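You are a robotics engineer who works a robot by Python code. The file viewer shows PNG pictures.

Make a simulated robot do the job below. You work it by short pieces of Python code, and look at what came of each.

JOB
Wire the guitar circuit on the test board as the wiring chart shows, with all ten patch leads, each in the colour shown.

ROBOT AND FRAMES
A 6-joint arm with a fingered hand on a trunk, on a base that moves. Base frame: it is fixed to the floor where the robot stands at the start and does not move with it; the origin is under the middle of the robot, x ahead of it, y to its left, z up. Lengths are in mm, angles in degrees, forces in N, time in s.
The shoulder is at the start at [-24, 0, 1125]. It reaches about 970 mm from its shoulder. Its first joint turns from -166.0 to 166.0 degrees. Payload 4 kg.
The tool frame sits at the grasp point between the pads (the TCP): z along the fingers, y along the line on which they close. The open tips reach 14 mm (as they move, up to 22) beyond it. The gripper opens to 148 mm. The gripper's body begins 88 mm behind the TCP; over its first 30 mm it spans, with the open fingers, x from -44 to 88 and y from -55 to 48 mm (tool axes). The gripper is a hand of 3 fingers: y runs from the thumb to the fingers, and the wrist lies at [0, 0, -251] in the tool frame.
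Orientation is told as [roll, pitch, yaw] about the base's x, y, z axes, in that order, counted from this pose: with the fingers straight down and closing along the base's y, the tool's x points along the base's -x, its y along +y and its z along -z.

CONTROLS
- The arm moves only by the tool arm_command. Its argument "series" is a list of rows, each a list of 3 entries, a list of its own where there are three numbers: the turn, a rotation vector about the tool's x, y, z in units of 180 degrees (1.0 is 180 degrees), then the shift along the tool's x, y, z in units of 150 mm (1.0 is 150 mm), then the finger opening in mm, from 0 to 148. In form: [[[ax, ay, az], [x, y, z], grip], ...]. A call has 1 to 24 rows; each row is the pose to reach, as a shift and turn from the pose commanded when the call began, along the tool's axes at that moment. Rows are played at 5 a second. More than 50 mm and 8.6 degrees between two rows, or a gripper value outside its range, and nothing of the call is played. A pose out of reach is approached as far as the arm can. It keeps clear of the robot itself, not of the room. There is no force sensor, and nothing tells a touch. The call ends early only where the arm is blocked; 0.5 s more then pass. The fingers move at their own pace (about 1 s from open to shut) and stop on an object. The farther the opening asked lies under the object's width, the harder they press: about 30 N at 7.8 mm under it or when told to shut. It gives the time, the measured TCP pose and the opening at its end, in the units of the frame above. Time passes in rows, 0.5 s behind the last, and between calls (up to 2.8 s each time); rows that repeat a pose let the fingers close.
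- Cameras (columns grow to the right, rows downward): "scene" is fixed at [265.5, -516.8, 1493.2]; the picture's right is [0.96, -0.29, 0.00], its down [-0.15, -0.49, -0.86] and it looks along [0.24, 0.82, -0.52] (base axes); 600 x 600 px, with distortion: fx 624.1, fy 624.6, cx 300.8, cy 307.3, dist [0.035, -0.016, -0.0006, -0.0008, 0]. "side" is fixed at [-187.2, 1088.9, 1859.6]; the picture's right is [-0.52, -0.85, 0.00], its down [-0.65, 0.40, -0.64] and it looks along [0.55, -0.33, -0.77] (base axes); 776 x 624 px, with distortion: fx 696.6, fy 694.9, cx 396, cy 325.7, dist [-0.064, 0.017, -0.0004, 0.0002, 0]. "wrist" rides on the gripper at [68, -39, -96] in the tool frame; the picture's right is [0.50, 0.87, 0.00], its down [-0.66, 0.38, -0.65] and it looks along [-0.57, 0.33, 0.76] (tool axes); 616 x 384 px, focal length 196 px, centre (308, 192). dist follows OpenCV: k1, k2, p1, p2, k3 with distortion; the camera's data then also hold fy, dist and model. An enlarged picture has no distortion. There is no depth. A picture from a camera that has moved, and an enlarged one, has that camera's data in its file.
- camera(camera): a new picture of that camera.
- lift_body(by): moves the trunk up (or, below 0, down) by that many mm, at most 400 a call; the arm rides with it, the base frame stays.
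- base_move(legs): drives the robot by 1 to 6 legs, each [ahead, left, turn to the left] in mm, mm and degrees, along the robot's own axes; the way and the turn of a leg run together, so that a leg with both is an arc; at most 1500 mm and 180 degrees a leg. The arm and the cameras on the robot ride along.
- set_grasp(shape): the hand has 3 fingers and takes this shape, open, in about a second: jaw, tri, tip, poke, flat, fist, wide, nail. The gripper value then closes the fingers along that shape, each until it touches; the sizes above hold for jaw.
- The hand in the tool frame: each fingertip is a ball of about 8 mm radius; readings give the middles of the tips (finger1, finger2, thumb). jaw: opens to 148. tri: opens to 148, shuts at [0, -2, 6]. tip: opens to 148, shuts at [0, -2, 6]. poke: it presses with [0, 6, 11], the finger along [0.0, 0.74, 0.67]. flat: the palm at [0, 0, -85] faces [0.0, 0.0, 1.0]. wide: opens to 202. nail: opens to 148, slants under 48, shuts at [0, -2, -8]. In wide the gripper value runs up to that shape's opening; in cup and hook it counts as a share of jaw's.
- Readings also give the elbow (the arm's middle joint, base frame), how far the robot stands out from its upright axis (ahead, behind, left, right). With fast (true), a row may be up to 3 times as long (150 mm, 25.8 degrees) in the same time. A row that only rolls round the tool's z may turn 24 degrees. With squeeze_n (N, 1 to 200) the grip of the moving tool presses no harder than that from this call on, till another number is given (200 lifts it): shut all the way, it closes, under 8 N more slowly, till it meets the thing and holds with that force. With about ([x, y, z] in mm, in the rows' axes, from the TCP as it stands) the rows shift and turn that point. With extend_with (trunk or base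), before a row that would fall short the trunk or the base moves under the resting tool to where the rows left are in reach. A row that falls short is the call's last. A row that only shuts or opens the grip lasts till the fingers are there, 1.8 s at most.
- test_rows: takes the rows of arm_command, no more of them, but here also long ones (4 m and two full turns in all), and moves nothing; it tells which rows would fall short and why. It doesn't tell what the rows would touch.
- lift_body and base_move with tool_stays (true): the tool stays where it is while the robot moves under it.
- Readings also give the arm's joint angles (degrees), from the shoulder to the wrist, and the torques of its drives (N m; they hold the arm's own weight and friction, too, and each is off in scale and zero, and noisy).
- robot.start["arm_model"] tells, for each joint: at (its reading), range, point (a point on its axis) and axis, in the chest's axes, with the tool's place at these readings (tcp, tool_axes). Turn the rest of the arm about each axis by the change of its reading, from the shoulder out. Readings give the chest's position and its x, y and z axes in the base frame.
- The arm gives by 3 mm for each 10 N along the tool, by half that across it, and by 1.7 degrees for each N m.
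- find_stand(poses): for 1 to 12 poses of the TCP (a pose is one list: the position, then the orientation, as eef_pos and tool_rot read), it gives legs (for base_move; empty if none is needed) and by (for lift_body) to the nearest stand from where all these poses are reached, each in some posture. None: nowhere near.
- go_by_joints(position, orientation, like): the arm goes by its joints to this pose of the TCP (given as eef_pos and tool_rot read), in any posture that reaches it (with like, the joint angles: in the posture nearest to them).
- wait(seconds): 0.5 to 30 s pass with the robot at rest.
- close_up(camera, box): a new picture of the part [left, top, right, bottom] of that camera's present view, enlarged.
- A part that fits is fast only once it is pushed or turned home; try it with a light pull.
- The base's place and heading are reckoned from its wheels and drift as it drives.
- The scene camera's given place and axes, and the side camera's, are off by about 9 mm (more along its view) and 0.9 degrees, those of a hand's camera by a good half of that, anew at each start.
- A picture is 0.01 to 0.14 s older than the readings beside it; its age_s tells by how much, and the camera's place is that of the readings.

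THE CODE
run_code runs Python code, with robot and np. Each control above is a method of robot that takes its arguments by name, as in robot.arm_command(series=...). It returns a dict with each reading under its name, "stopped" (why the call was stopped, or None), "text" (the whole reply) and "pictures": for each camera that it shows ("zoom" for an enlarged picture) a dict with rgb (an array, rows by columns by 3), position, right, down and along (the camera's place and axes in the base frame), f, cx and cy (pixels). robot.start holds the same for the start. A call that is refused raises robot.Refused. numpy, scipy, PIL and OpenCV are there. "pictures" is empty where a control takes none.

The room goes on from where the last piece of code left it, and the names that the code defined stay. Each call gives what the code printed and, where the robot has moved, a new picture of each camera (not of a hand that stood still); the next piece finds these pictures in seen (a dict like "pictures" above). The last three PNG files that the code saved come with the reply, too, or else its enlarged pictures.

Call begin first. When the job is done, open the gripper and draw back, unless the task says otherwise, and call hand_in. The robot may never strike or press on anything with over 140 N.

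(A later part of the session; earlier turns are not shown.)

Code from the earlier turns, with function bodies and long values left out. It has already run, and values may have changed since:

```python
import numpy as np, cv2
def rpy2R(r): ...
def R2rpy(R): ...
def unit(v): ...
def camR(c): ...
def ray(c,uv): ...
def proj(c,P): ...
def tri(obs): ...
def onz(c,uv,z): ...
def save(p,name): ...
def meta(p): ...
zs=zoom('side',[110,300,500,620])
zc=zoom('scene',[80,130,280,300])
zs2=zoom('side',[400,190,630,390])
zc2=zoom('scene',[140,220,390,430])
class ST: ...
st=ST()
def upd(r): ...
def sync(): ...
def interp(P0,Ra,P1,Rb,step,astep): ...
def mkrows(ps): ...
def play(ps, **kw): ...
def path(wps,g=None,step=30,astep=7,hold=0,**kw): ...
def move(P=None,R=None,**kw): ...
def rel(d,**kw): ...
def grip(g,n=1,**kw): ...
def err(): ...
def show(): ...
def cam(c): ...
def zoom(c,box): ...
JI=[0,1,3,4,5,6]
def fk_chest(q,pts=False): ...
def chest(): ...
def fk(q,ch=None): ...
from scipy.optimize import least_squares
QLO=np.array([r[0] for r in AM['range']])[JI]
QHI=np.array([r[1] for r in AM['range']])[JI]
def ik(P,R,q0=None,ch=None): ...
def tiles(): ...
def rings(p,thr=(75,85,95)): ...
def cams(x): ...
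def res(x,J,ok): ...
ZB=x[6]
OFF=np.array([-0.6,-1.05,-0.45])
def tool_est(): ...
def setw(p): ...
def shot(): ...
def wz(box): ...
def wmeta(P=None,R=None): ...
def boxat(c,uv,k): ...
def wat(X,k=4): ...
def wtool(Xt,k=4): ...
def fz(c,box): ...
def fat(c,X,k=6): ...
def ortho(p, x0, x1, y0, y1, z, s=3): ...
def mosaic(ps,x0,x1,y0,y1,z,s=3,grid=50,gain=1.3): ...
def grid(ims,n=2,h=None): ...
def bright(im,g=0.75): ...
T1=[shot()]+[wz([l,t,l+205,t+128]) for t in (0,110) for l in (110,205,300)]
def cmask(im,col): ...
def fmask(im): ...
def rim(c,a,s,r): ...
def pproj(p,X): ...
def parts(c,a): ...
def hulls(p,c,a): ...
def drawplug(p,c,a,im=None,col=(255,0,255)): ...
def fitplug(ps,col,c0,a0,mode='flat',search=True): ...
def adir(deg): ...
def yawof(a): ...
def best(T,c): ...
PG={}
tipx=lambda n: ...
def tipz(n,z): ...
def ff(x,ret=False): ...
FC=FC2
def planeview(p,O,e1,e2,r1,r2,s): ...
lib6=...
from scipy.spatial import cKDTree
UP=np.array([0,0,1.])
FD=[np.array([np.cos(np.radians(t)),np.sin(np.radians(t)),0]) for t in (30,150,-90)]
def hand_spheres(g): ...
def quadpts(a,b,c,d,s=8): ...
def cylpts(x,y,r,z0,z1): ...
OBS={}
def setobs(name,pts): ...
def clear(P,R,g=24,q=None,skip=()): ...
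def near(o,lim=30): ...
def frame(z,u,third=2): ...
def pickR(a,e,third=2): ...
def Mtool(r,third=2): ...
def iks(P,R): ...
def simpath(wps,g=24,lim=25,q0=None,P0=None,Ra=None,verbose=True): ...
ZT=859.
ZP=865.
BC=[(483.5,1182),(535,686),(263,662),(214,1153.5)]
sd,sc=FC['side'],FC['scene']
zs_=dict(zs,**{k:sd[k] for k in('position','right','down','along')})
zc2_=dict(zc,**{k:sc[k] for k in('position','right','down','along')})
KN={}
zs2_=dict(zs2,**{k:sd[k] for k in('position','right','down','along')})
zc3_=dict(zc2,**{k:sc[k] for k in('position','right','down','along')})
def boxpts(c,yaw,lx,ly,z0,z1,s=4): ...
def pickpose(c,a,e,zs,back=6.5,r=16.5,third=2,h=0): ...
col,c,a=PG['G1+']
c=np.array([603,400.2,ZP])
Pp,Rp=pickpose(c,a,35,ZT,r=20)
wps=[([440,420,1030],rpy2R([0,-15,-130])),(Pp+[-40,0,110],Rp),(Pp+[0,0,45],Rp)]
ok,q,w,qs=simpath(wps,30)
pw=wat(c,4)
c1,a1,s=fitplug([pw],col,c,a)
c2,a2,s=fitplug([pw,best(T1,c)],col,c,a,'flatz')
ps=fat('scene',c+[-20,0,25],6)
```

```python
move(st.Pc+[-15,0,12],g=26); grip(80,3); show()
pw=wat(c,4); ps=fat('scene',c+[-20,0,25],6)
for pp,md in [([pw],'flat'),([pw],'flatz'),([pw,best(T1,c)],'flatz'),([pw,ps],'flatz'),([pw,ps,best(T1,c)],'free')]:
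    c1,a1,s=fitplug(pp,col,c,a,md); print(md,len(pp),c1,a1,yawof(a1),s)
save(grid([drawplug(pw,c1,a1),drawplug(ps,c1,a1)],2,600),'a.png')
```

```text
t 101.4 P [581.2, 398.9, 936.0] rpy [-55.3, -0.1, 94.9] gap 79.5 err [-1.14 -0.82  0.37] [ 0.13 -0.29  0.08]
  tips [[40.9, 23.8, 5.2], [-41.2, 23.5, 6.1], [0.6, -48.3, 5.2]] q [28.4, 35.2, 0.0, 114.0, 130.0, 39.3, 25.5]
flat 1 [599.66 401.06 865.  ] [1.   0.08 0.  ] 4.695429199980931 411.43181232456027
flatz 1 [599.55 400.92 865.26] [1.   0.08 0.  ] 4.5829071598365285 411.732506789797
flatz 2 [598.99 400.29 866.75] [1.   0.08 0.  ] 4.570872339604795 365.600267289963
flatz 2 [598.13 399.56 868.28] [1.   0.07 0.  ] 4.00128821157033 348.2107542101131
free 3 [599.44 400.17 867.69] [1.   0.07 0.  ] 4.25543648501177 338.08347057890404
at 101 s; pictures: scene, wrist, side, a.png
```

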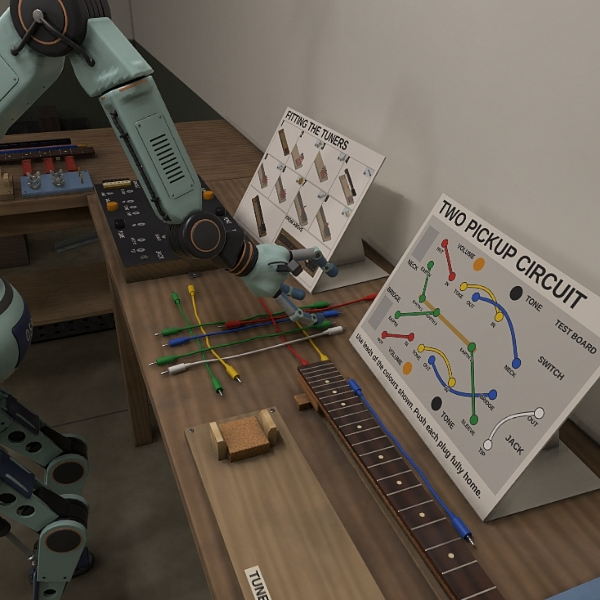

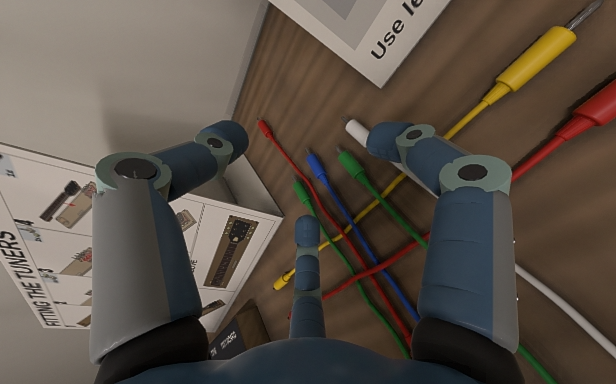

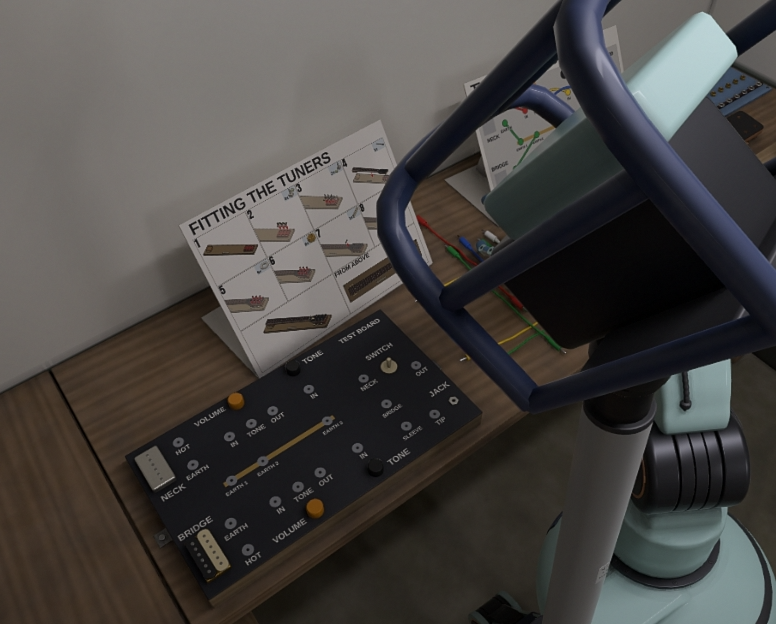

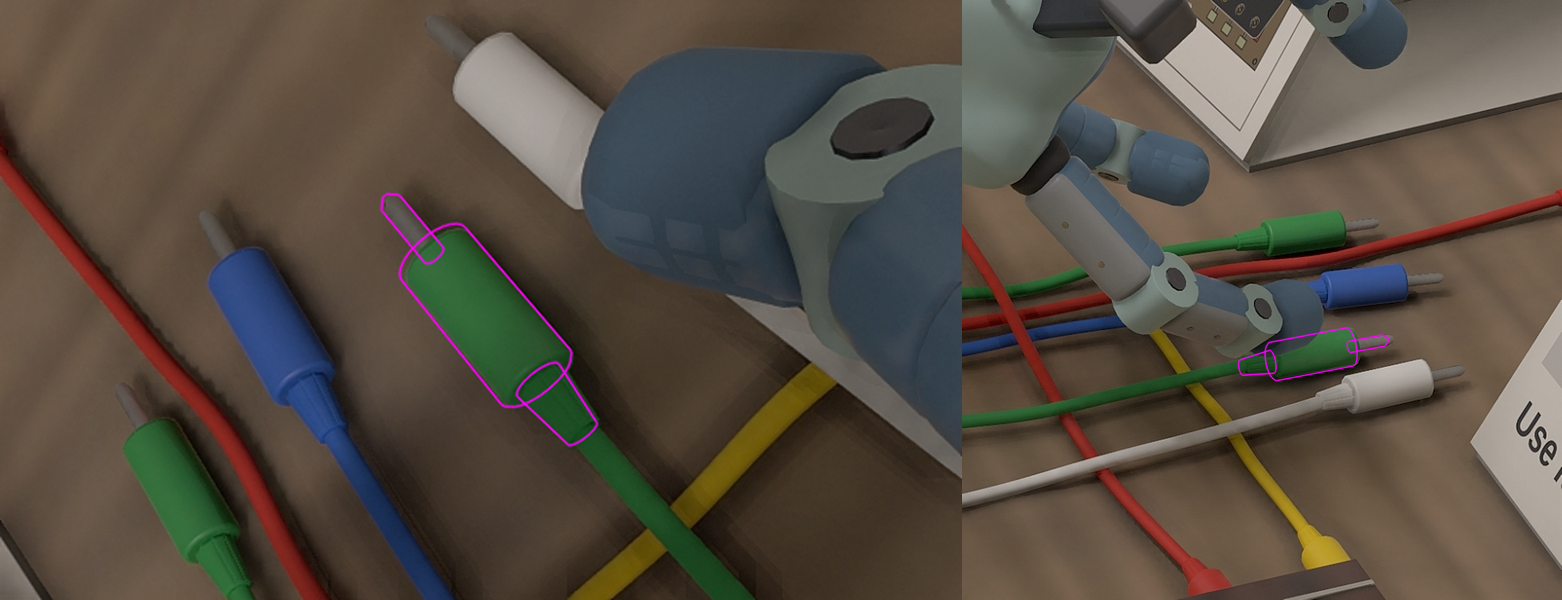

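```python
ZT=860.5; ZP=866.5
c=np.array([599.3,400.5,ZP]); a=adir(4.5)
Pp,Rp=pickpose(c,a,35,ZT,r=20); Pp=Pp-OFF
grip(24,3); move(Pp+[0,0,25],Rp); move(Pp+[0,0,5],Rp,step=8,hold=2); show()
def tipsw(): return st.P+np.array(st.r['fingertips'])@st.R.T
for h in (3,2,1,0,-1,-2):
    move(Pp+[0,0,h],hold=1); print(h,err()[0],err()[1],tipsw()[:2,2],st.r['joint torques'],st.r['fingertips'])
    if err()[0][2]>1.3: break
pw=wtool([0,0,3],4); ps=fat('scene',c+[-20,0,25],6)
save(grid([bright(pw),bright(ps)],2,600),'a.png')
```

```text
t 105.3 P [594.1, 400.7, 886.7] rpy [-55.2, -0.1, 94.5] gap 24.5 err [-0.14 -0.4   1.12] [ 0.12 -0.19 -0.  ]
  tips [[17.5, 10.0, 5.1], [-17.0, 9.7, 5.2], [1.3, -20.4, 5.6]] q [27.0, 42.7, 0.0, 110.5, 135.7, 41.3, 20.2]
3 [-0.34 -1.8   0.32] [ 0.12 -0.19 -0.  ] [872.57 873.31] [1.29, -18.9, 0.3, -4.26, 0.24, 0.48, -0.1] [[17.2, 8.9, 7.0], [-17.5, 8.9, 5.8], [1.3, -20.4, 5.6]]
2 [ 0.16 -0.1   0.92] [ 0.12 -0.19 -0.  ] [871.78 872.3 ] [1.58, -18.03, 0.33, -4.13, 0.27, 0.5, -0.08] [[17.0, 10.0, 6.1], [-16.7, 9.5, 6.0], [1.3, -20.4, 5.6]]
1 [-1.24 -0.9   1.82] [ 0.12 -0.19 -0.  ] [871.68 872.2 ] [1.44, -18.14, 0.3, -3.86, 0.21, 0.38, -0.09] [[17.0, 10.0, 6.1], [-16.7, 9.5, 6.0], [1.3, -20.4, 5.6]]
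at 108 s; pictures: scene, wrist, side, a.png
```

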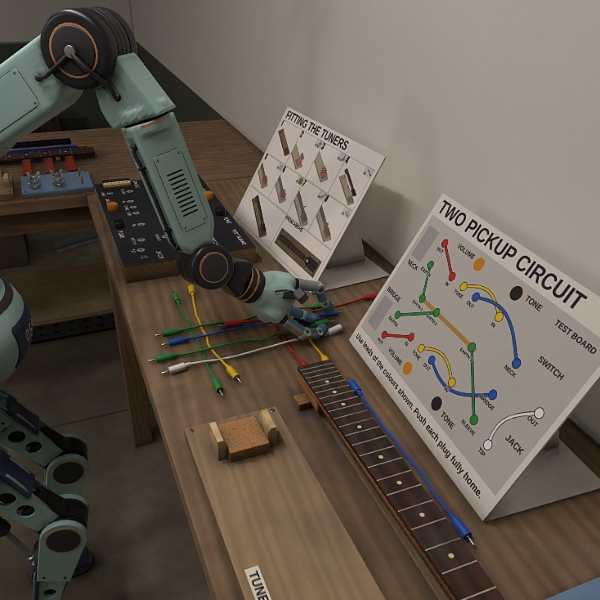

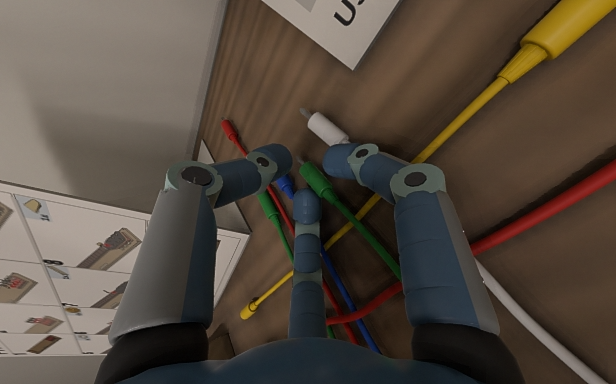

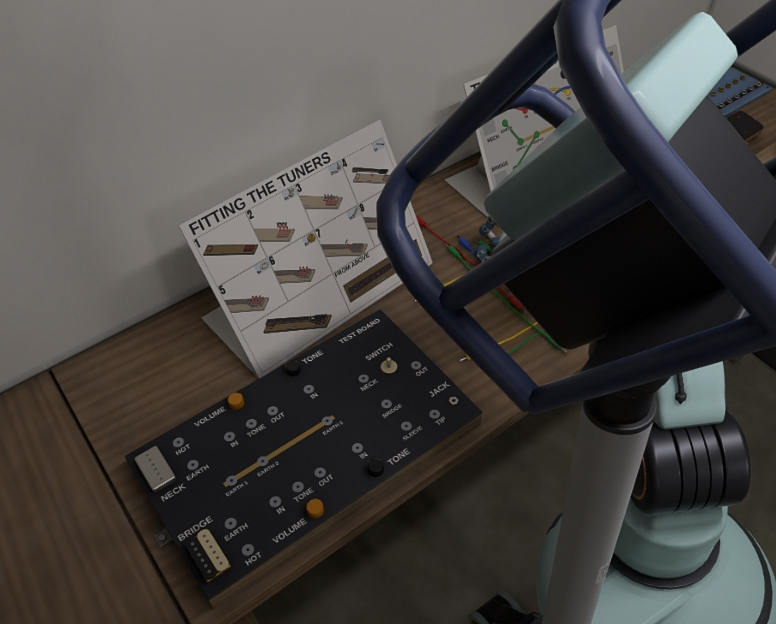

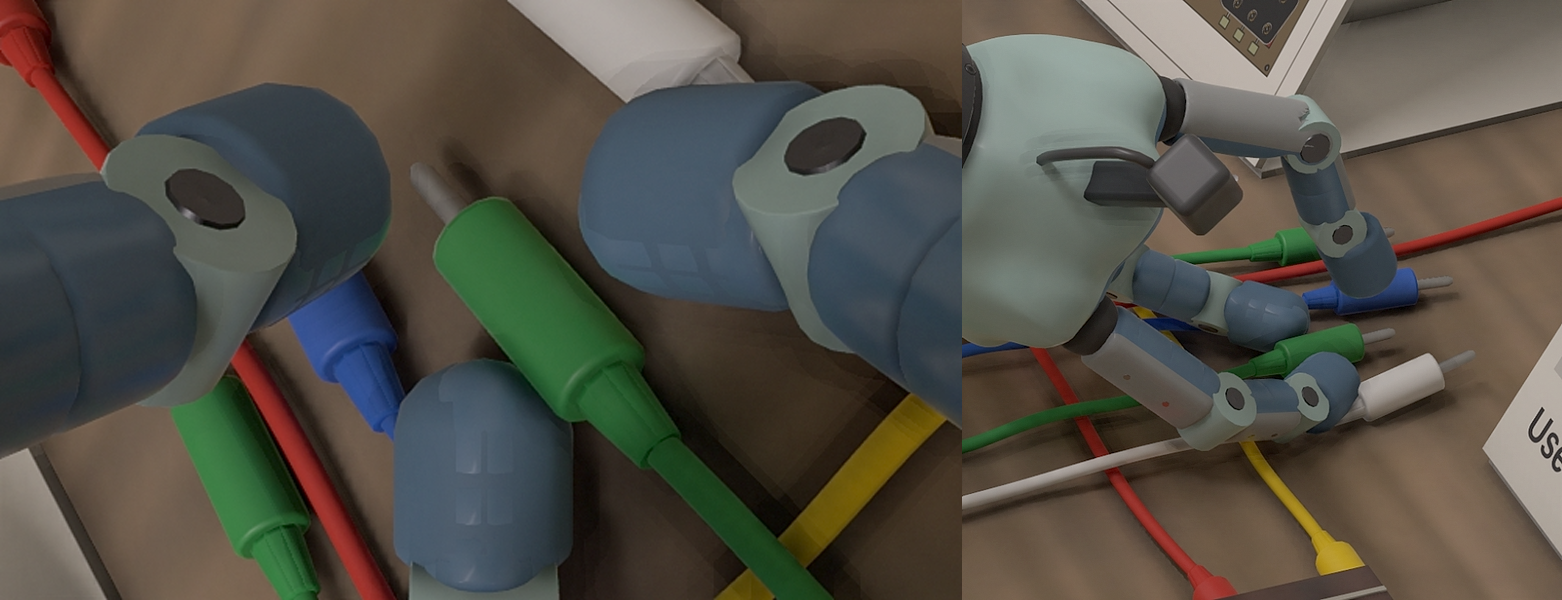

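```python
u=-Rp[:,1]
move(Pp+[0,0,2]-u*1.0,g=20,hold=3); show(); print(tipsw()[:2])
for h in (1,0,-1):
    move(Pp+[0,0,h]-u*1.0,hold=1); print(h,err()[0],err()[1],tipsw()[:2,2],st.r['joint torques'],st.r['fingertips'])
    if err()[0][2]>2: break
pw=wtool([0,0,3],3); ps=fat('scene',c+[-40,0,15],6)
save(grid([bright(pw),bright(ps)],2,600),'a.png')
```

```text
t 108.6 P [592.9, 400.4, 883.6] rpy [-55.2, 0.0, 94.3] gap 19.1 err [-0.77 -0.66  1.84] [ 0.02 -0.2  -0.2 ]
  tips [[15.2, 8.3, 6.2], [-16.9, 9.3, 6.0], [0.2, -18.1, 5.9]] q [27.0, 43.1, 0.0, 110.4, 136.0, 41.5, 19.9]
[[594.39 385.27 873.25]
 [591.25 417.22 872.54]]
1 [-0.47 -1.36  1.24] [ 0.11 -0.09 -0.1 ] [871.05 871.32] [1.74, -17.73, 0.33, -4.17, 0.19, 0.41, -0.08] [[14.8, 9.2, 5.9], [-16.1, 8.8, 6.1], [0.2, -18.1, 5.9]]
0 [-0.07 -1.56  1.74] [ 0.11 -0.09 -0.1 ] [870.55 870.82] [2.08, -17.23, 0.5, -3.65, 0.26, 0.32, -0.08] [[14.8, 9.2, 5.9], [-16.1, 8.8, 6.1], [0.2, -18.1, 5.9]]
-1 [-0.77 -0.86  2.34] [ 0.01 -0.1  -0.1 ] [870.18 871.18] [1.3, -17.28, 0.51, -3.33, 0.14, 0.06, -0.06] [[14.8, 9.2, 5.9], [-14.7, 8.4, 5.3], [0.2, -18.1, 5.9]]
at 111 s; pictures: scene, wrist, side, a.png
```

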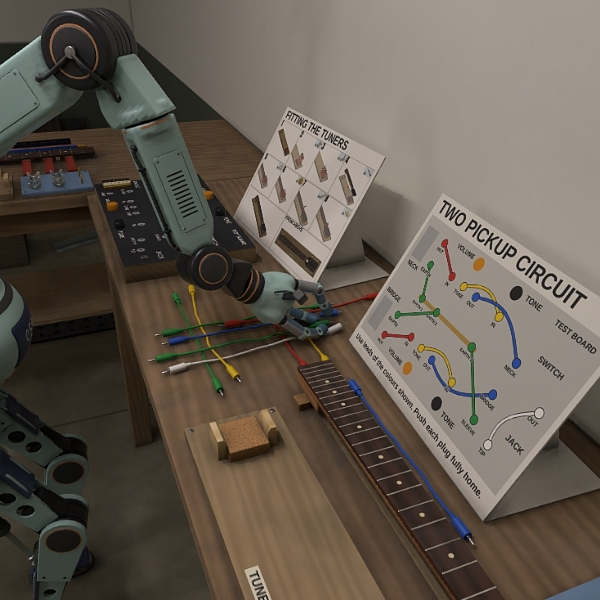

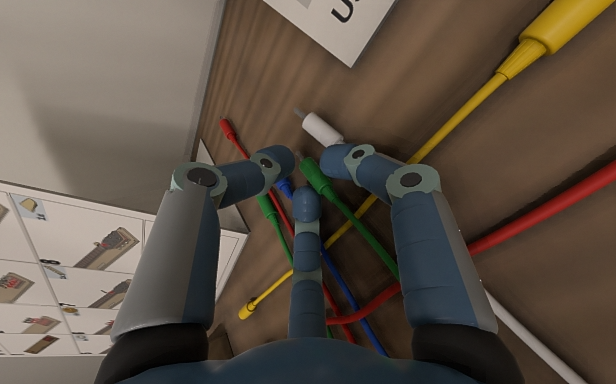

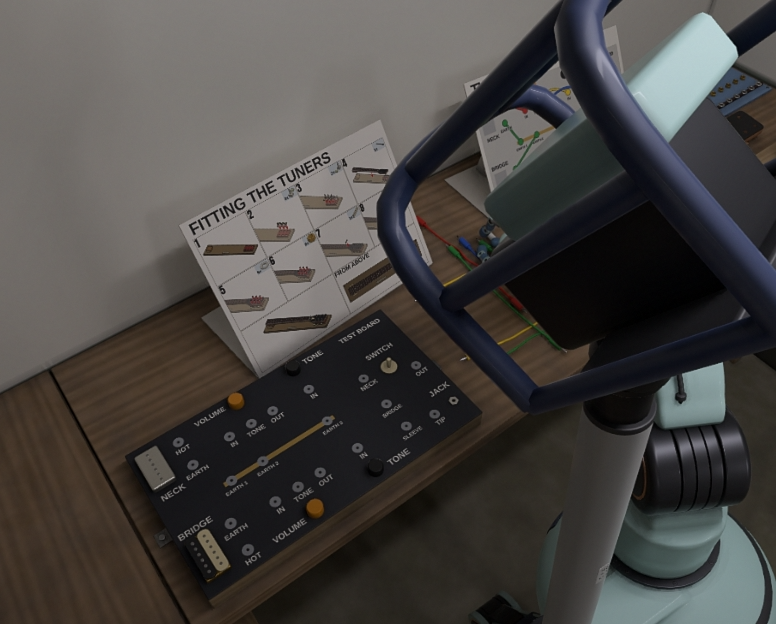

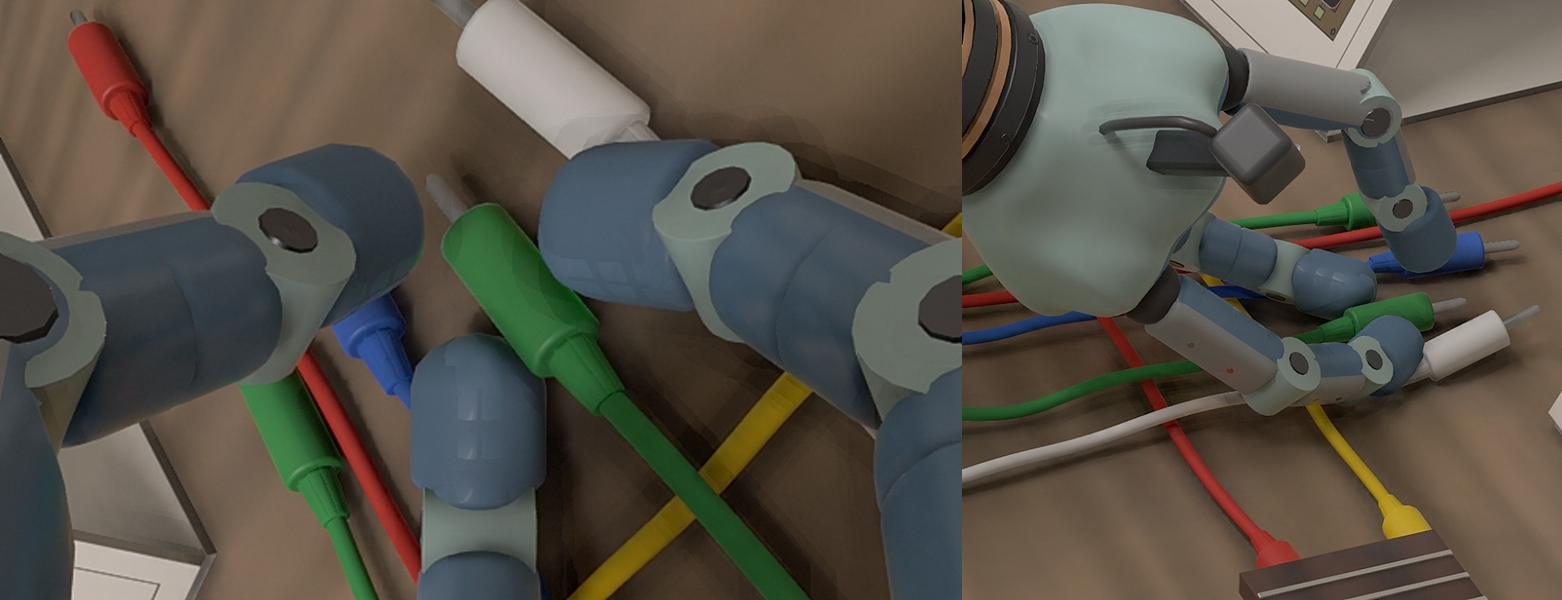

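```python
grip(9,4,squeeze_n=30); show(); print(tipsw())
p1=wtool([0,0,3],4)
rel([0,0,25],step=5,hold=2); show()
p2=wtool([0,0,3],4); ps=fat('scene',st.P+[-10,0,-10],6)
save(grid([bright(p1),bright(p2),bright(ps)],2,500),'a.png')
```

```text
t 112.7 P [592.8, 399.8, 879.4] rpy [-55.1, -0.1, 94.4] gap 11.2 err [-0.87 -1.26  0.64] [ 0.11 -0.09 -0.1 ]
  tips [[10.1, 2.4, 4.1], [-9.5, 3.3, 3.1], [0.4, -5.5, 1.6]] q [27.0, 43.5, 0.0, 110.2, 136.1, 41.7, 19.7]
[[595.56 389.89 875.07]
 [592.72 409.33 874.94]
 [597.28 399.74 882.99]]
t 114.4 P [593.6, 400.2, 903.8] rpy [-55.1, -0.1, 94.4] gap 10.1 err [-0.07 -0.86  0.04] [ 0.11 -0.09 -0.1 ]
  tips [[10.0, 7.2, 5.5], [-10.5, 5.3, 5.8], [0.2, -11.9, 6.1]] q [27.2, 40.2, 0.0, 111.1, 133.9, 40.1, 22.3]
at 114 s; pictures: scene, wrist, side, a.png
```

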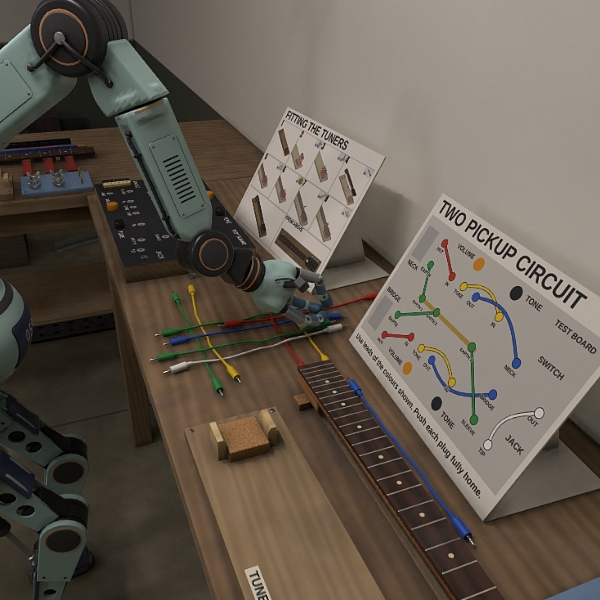

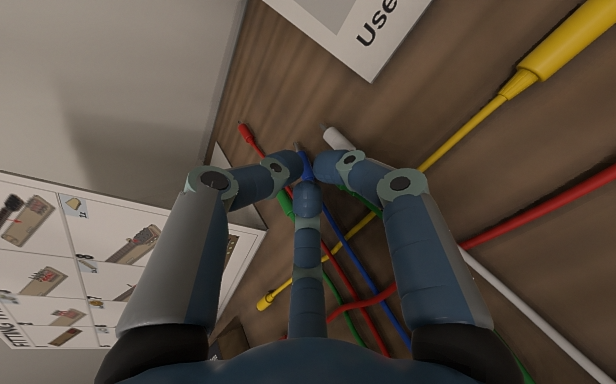

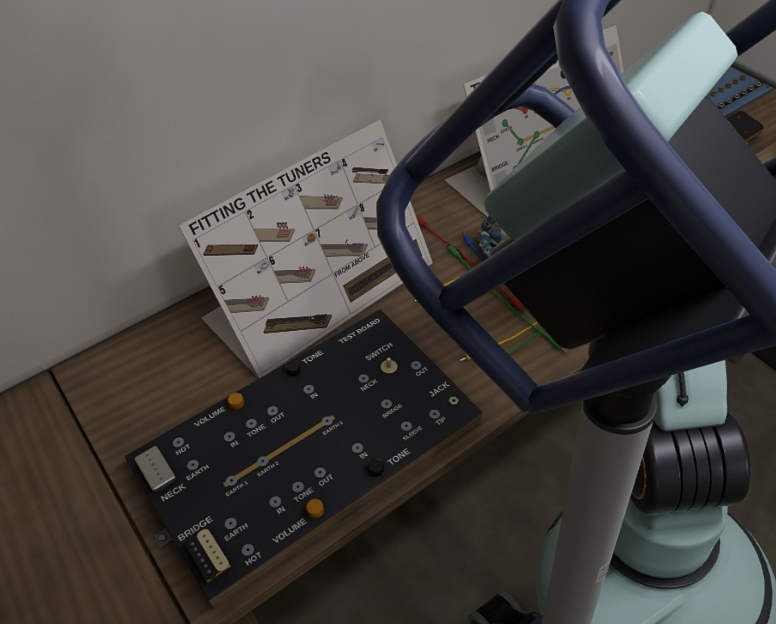

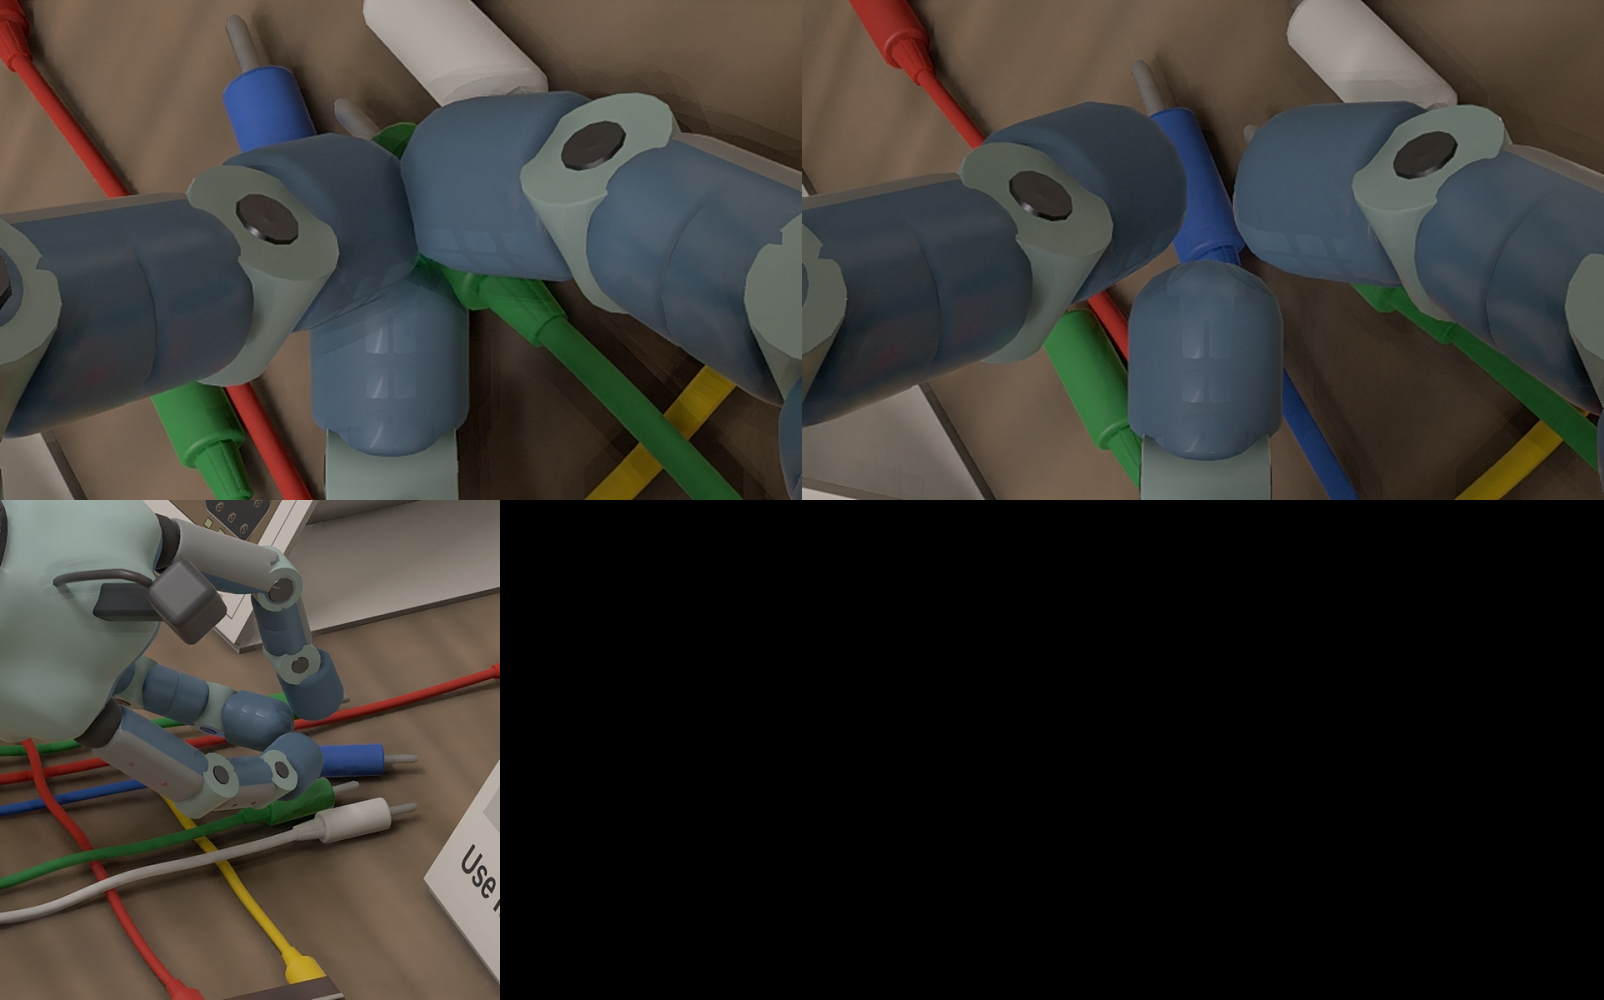

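```python
grip(24,2); rel([-20,0,70])
col,c,a=PG['YN-']; c=np.array([412,298.5,ZP])
Pp,Rp=pickpose(c,a,45,ZT,r=20)
wps=[(Pp+[20,40,120],Rp),(Pp-a*15+[0,0,55],Rp)]
ok,q,w,qs=simpath(wps,80); simpath(wps+[(Pp,Rp)],24)
if ok:
    path(wps,g=80,hold=3); show()
    pw=wat(c,4); ps=fat('scene',c+[0,0,15],6)
    for pp,md in [([pw],'flatz'),([pw,ps],'flatz'),([pw],'flat')]:
        c1,a1,s=fitplug(pp,col,c,a,md); print(md,len(pp),c1,a1,yawof(a1),s)
    save(grid([drawplug(pw,c1,a1),drawplug(ps,c1,a1)],2,600),'a.png')
```

```text
IK trouble at [520.15 378.92 983.53] [ 24.79  20.74   0.   126.25 164.    25.09  18.27] 14.1
  BAD end q [ 16.74  25.24   0.   126.1   80.47 -34.92 150.08] {}
  IK trouble at [520.15 378.92 983.53] [ 24.79  20.74   0.   126.25 164.    25.09  18.27] 14.1
  BAD end q [ 18.2   34.15   0.   123.46  70.38 -35.89 160.82] {'table': (2.3, 'f0')}
at 116 s; pictures: scene, wrist, side
```

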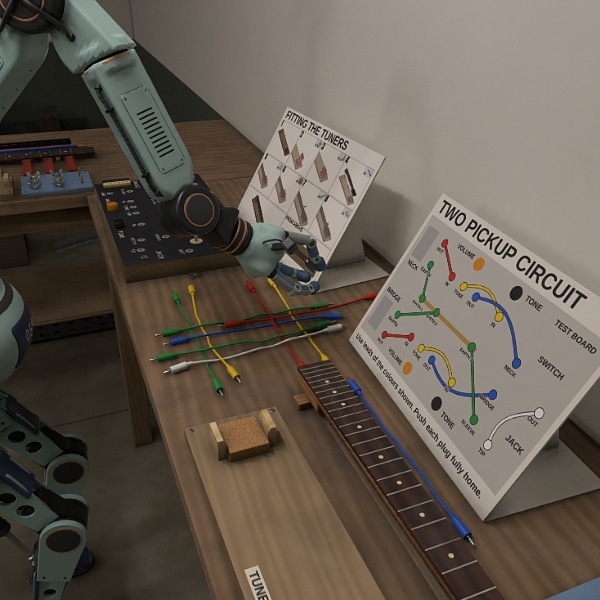

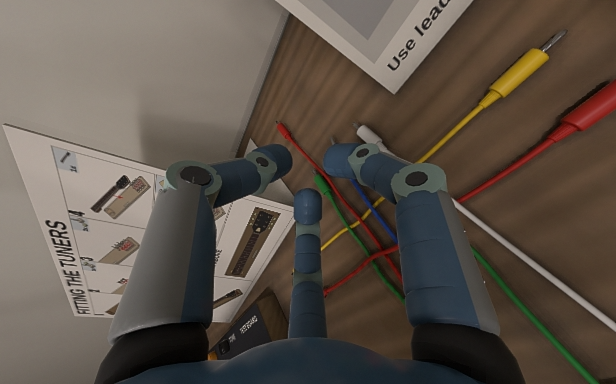

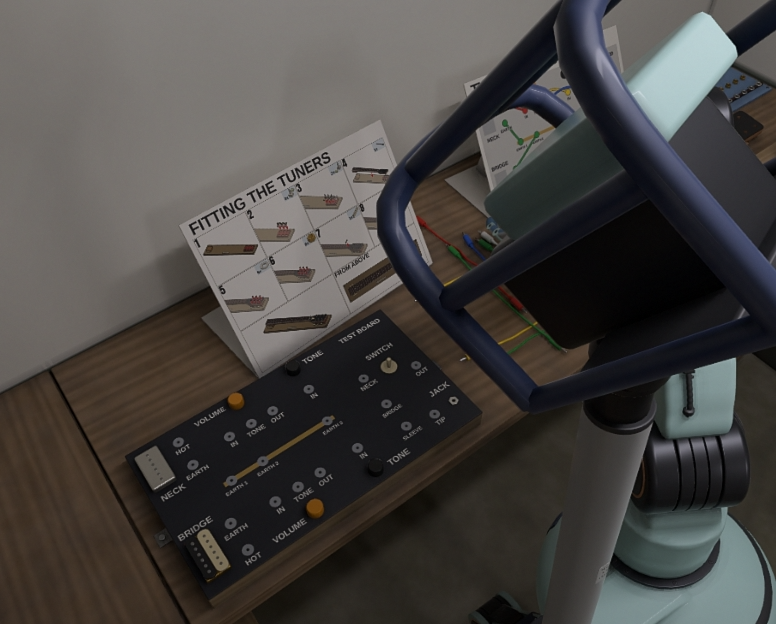

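```python
lib7=r'''
def ikpos(P,w,q0):
    def full(x): return np.array([x[0],x[1],0,x[2],*w])
    s=least_squares(lambda x:fk(full(x))[0]-P,np.clip(q0[[0,1,3]],QLO[:3]+.1,QHI[:3]-.1),bounds=(QLO[:3],QHI[:3]),max_nfev=30)
    return full(s.x),np.linalg.norm(s.fun)
def flip(q):
    q=q.copy(); q[4]=(q[4]+360)%360-180; q[5]=-q[5]; q[6]=(q[6]+360)%360-180; return q
def margin(q): return np.minimum(q[JI]-QLO,QHI-q[JI]).min()
def ikpos6(P,R):
    o=[q for q in iks(P,R) if q[5]>0]
    return max(o,key=margin) if o else None
def hybrid(P,R,vias=(),step=25,astep=7,q1=None):
    q0,_=ik(st.Pc,st.Rc); q1=ikpos6(P,R) if q1 is None else q1
    if q1 is None: raise RuntimeError('no IK')
    pts=np.array([st.Pc]+[np.array(v,float) for v in vias]+[P]); L=np.linalg.norm(np.diff(pts,axis=0),axis=1)
    n=int(max(2,L.sum()/step,np.abs(q1-q0)[4:].sum()/astep/1.5)); cum=np.r_[0,np.cumsum(L+1e-6)]/(L+1e-6).sum(); out=[];q=q0
    for t in np.arange(1,n+1)/n:
        Pt=np.array([np.interp(t,cum,pts[:,k]) for k in range(3)]); q,r=ikpos(Pt,(q0+(q1-q0)*t)[4:],q)
        out.append((Pt,fk(q)[1]))
    out[-1]=(np.array(P,float),R); return out
def goto(P,R,vias=(),g=None,step=25,astep=7,minclear=12,skip=(),hold=2,dry=False):
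    wps=hybrid(np.array(P,float),R,vias,step,astep); ok,q,w,qs=simpath(wps,st.g if g is None else g)
    bad={k:v for k,v in w.items() if v[0]<minclear and k not in skip}
    if not ok or bad: raise RuntimeError('path not ok %s'%bad)
    if not dry: path(wps,g=g,step=min(48,step*1.3),astep=8.3,hold=hold)
    return wps
'''
open('lib7.py','w').write(lib7); exec(lib7)
goto(Pp-a*15+[0,0,55],Rp,vias=[[520,410,1030],[440,350,1020]],g=60); grip(80,2); show()
pw=wat(c,4); ps=fat('scene',c+[0,0,15],6)
for pp,md in [([pw],'flatz'),([pw,ps],'flatz'),([pw],'flat')]:
    c1,a1,s=fitplug(pp,col,c,a,md); print(md,len(pp),c1,a1,yawof(a1),s)
save(grid([drawplug(pw,c1,a1),drawplug(ps,c1,a1)],2,600),'a.png')
```

```text
ok end q [ 16.73  25.24   0.   126.13 -99.54  34.92 -29.89] {}
t 129.3 P [407.3, 314.6, 933.7] rpy [-45.1, -0.1, 16.5] gap 79.6 err [ 0.59 -1.81 -1.11] [-0.07 -0.12  0.03]
  tips [[41.5, 23.5, 6.5], [-40.8, 23.4, 5.9], [0.2, -48.0, 5.4]] q [16.7, 25.4, 0.0, 126.1, -99.8, 35.1, -29.6]
flatz 1 [411.41 298.87 868.62] [ 0.23 -0.97  0.  ] -76.57399169612091 380.50173142681143
flatz 2 [411.28 298.91 868.63] [ 0.23 -0.97  0.  ] -76.7822357349049 323.0393849006127
flat 1 [412.42 298.25 866.5 ] [ 0.24 -0.97  0.  ] -76.3990367956588 382.1712201292606
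at 129 s; pictures: scene, wrist, side, a.png
```

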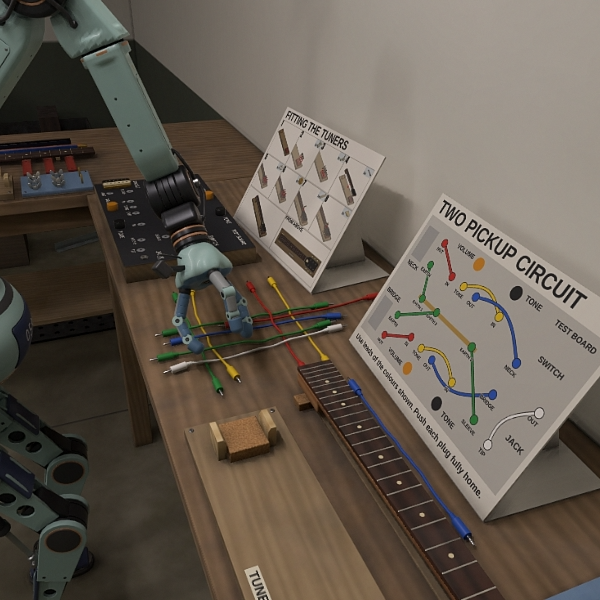

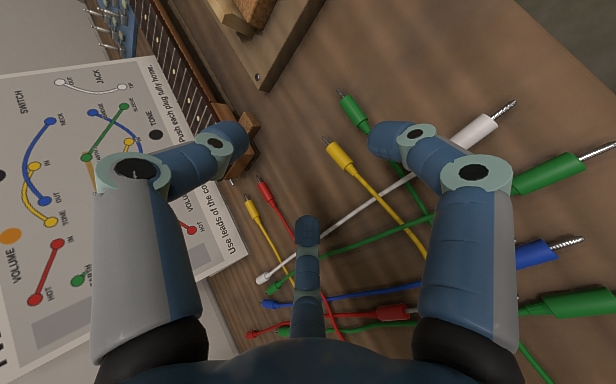

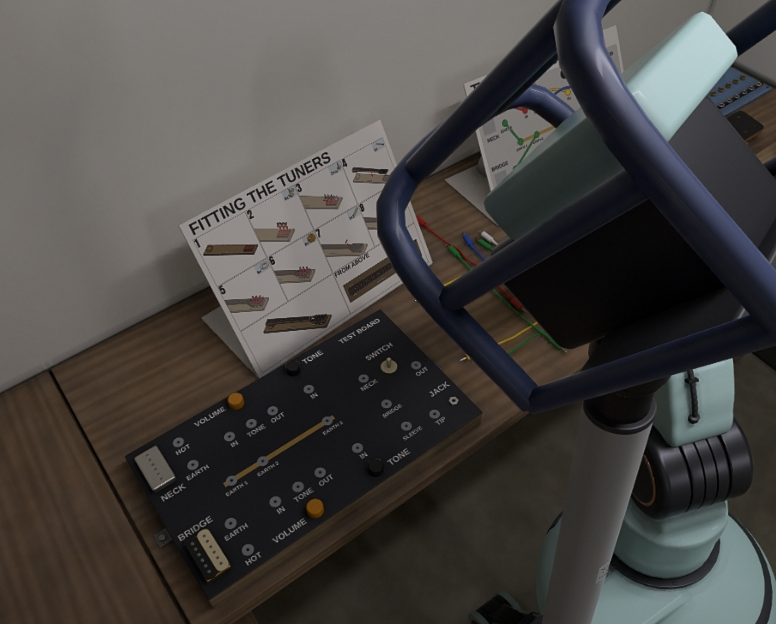

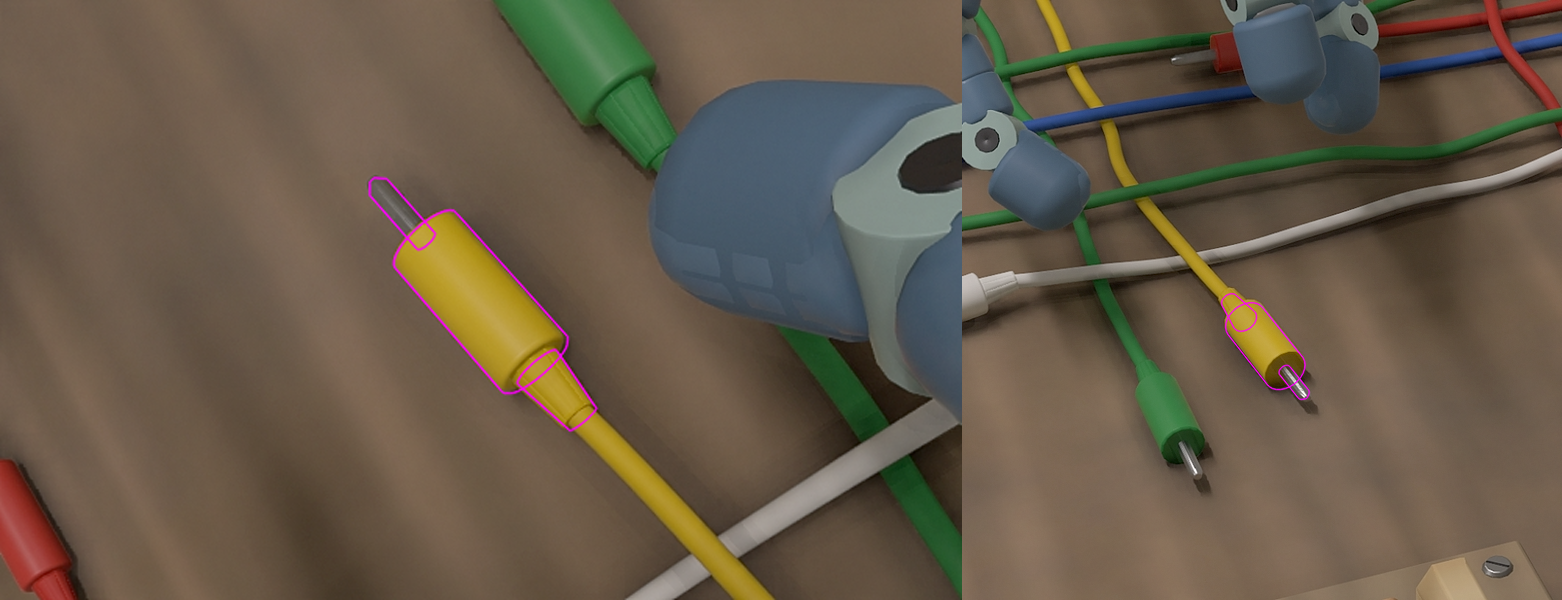

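```python
c=np.array([411.8,298.6,ZP]); a=adir(-76.6)
Pp,Rp=pickpose(c,a,45,ZT,back=5,r=20); Pp=Pp-OFF
grip(24,3); move(Pp+[0,0,25],Rp); move(Pp+[0,0,6],Rp,step=8,hold=2); show()
for h in (4,3,2,1,0,-1,-2,-3):
    move(Pp+[0,0,h],hold=1); print(h,err()[0],err()[1],tipsw()[:2,2],st.r['joint torques'],st.r['fingertips'])
    if err()[0][2]>1.6: break
pw=wtool([0,0,3],4); ps=fat('scene',c+[0,0,15],6)
save(grid([bright(pw),bright(ps)],2,600),'a.png')
```

```text
t 133.0 P [411.4, 301.6, 885.3] rpy [-45.1, 0.0, 13.6] gap 24.1 err [-0.5  -0.16 -0.96] [-0.1  -0.02  0.2 ]
  tips [[17.2, 10.1, 6.0], [-17.3, 9.5, 6.4], [-0.4, -20.0, 5.3]] q [17.5, 33.9, 0.0, 122.0, -103.4, 36.5, -22.7]
4 [0.5  0.24 0.84] [-0.1  -0.02  0.3 ] [873.71 873.85] [0.71, -16.96, 0.38, -4.17, -0.29, 0.64, -0.04] [[17.2, 10.1, 6.0], [-17.3, 9.5, 6.4], [-0.4, -20.0, 5.3]]
3 [-0.4  -0.26 -0.66] [-0.1  -0.02  0.3 ] [871.21 871.35] [0.75, -16.79, 0.46, -4.28, -0.34, 0.65, -0.06] [[17.2, 10.1, 6.0], [-17.3, 9.5, 6.4], [-0.4, -20.0, 5.3]]
2 [-0.9   0.14 -0.36] [-0.1  -0.02  0.3 ] [870.51 870.65] [0.81, -16.86, 0.41, -4.34, -0.28, 0.64, -0.07] [[17.2, 10.1, 6.0], [-17.3, 9.5, 6.4], [-0.4, -20.0, 5.3]]
1 [-0.2  -0.06 -1.26] [-0.1  -0.02  0.3 ] [868.61 868.75] [0.83, -16.94, 0.32, -4.27, -0.23, 0.61, -0.08] [[17.2, 10.1, 6.0], [-17.3, 9.5, 6.4], [-0.4, -20.0, 5.3]]
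0 [-0.4  -2.06  0.54] [-0.1  -0.02  0.3 ] [869.41 869.55] [0.91, -16.87, 0.38, -4.03, -0.22, 0.58, -0.07] [[17.2, 10.1, 6.0], [-17.3, 9.5, 6.4], [-0.4, -20.0, 5.3]]
-1 [-0.2  -0.86  1.14] [-0.1  -0.02  0.3 ] [869.58 869.15] [0.79, -16.42, 0.39, -3.73, -0.16, 0.45, -0.08] [[16.8, 9.2, 6.1], [-17.3, 9.5, 6.4], [-0.4, -20.0, 5.3]]
-2 [-0.3  -0.56  1.84] [-0.1  -0.02  0.3 ] [869.28 869.98] [0.65, -16.19, 0.39, -3.1, -0.17, 0.29, -0.08] [[16.8, 9.2, 6.1], [-17.6, 8.8, 5.5], [-0.4, -20.0, 5.3]]
at 137 s; pictures: scene, wrist, side, a.png
```

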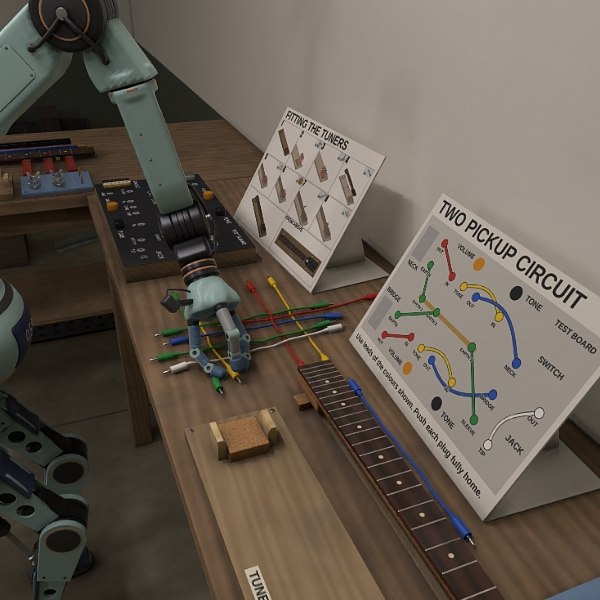

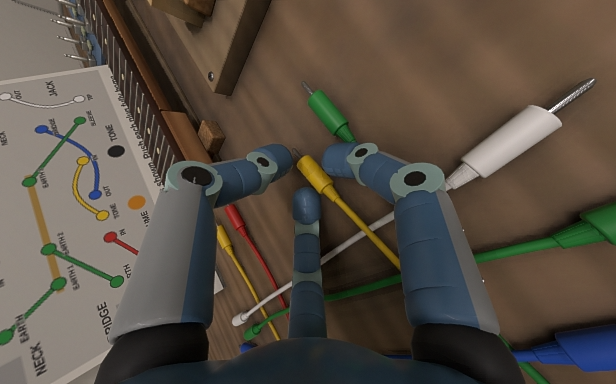

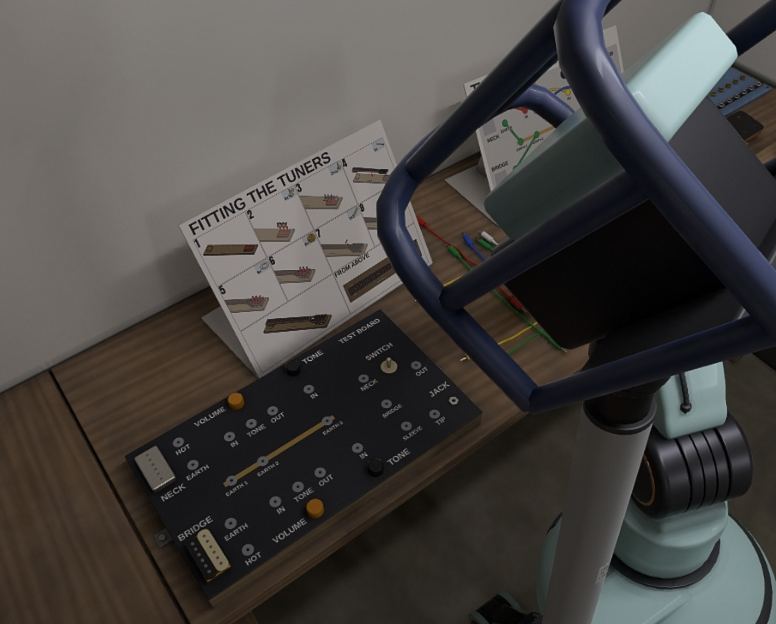

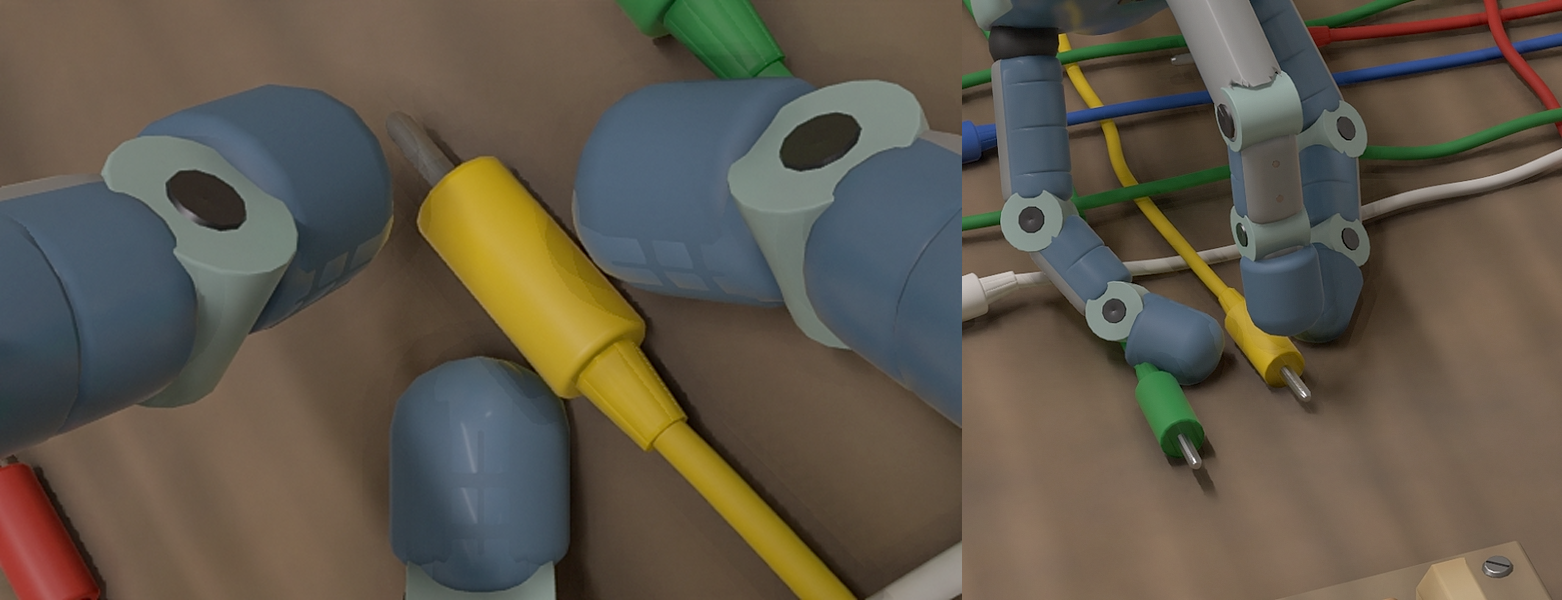

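```python
u=-Rp[:,1]; ims=[]
for g in (20,16.5,13):
    r_=8+g/2
    move(Pp+[0,0,-1]-u*(20-max(r_,16))/2,g=g,hold=3,squeeze_n=8); show(); print(tipsw()[:,2],st.r['joint torques'])
    ims+=[bright(wtool([0,3,3],5)),bright(fat('scene',c+[0,0,5],6)['rgb'][150:450,150:450])]
save(grid(ims,2,384),'a.png')
```

```text
t 137.8 P [411.8, 300.8, 880.0] rpy [-45.1, 0.0, 13.7] gap 19.8 err [ 0.07 -1.65  1.44] [-0.1  -0.02  0.3 ]
  tips [[16.2, 8.3, 5.4], [-14.3, 8.9, 5.7], [0.2, -17.7, 6.5]] q [17.4, 34.9, 0.0, 121.8, -104.4, 36.7, -21.3]
[870.31 869.67 887.95] [0.49, -16.07, 0.41, -3.12, -0.04, 0.31, -0.08]
t 139.2 P [412.2, 302.0, 879.6] rpy [-45.2, 0.1, 13.6] gap 15.7 err [ 0.61 -1.05  1.66] [-0.22  0.05  0.2 ]
  tips [[14.3, 7.9, 6.4], [-13.4, 7.0, 6.2], [0.2, -16.4, 5.7]] q [17.3, 35.0, 0.0, 121.8, -104.4, 36.8, -21.2]
[869.51 870.24 887.22] [0.32, -14.93, 0.33, -3.22, -0.07, 0.19, -0.05]
t 140.5 P [412.3, 302.1, 879.1] rpy [-45.1, 0.0, 13.5] gap 12.9 err [ 0.73 -1.04  1.25] [-0.1  -0.02  0.1 ]
  tips [[12.9, 7.8, 5.6], [-14.0, 7.1, 6.1], [0.6, -14.7, 5.9]] q [17.3, 35.0, 0.0, 121.7, -104.4, 36.8, -21.2]
[869.62 869.76 885.35] [0.47, -16.58, 0.35, -2.99, -0.06, 0.38, -0.07]
at 141 s; pictures: scene, wrist, side, a.png
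```

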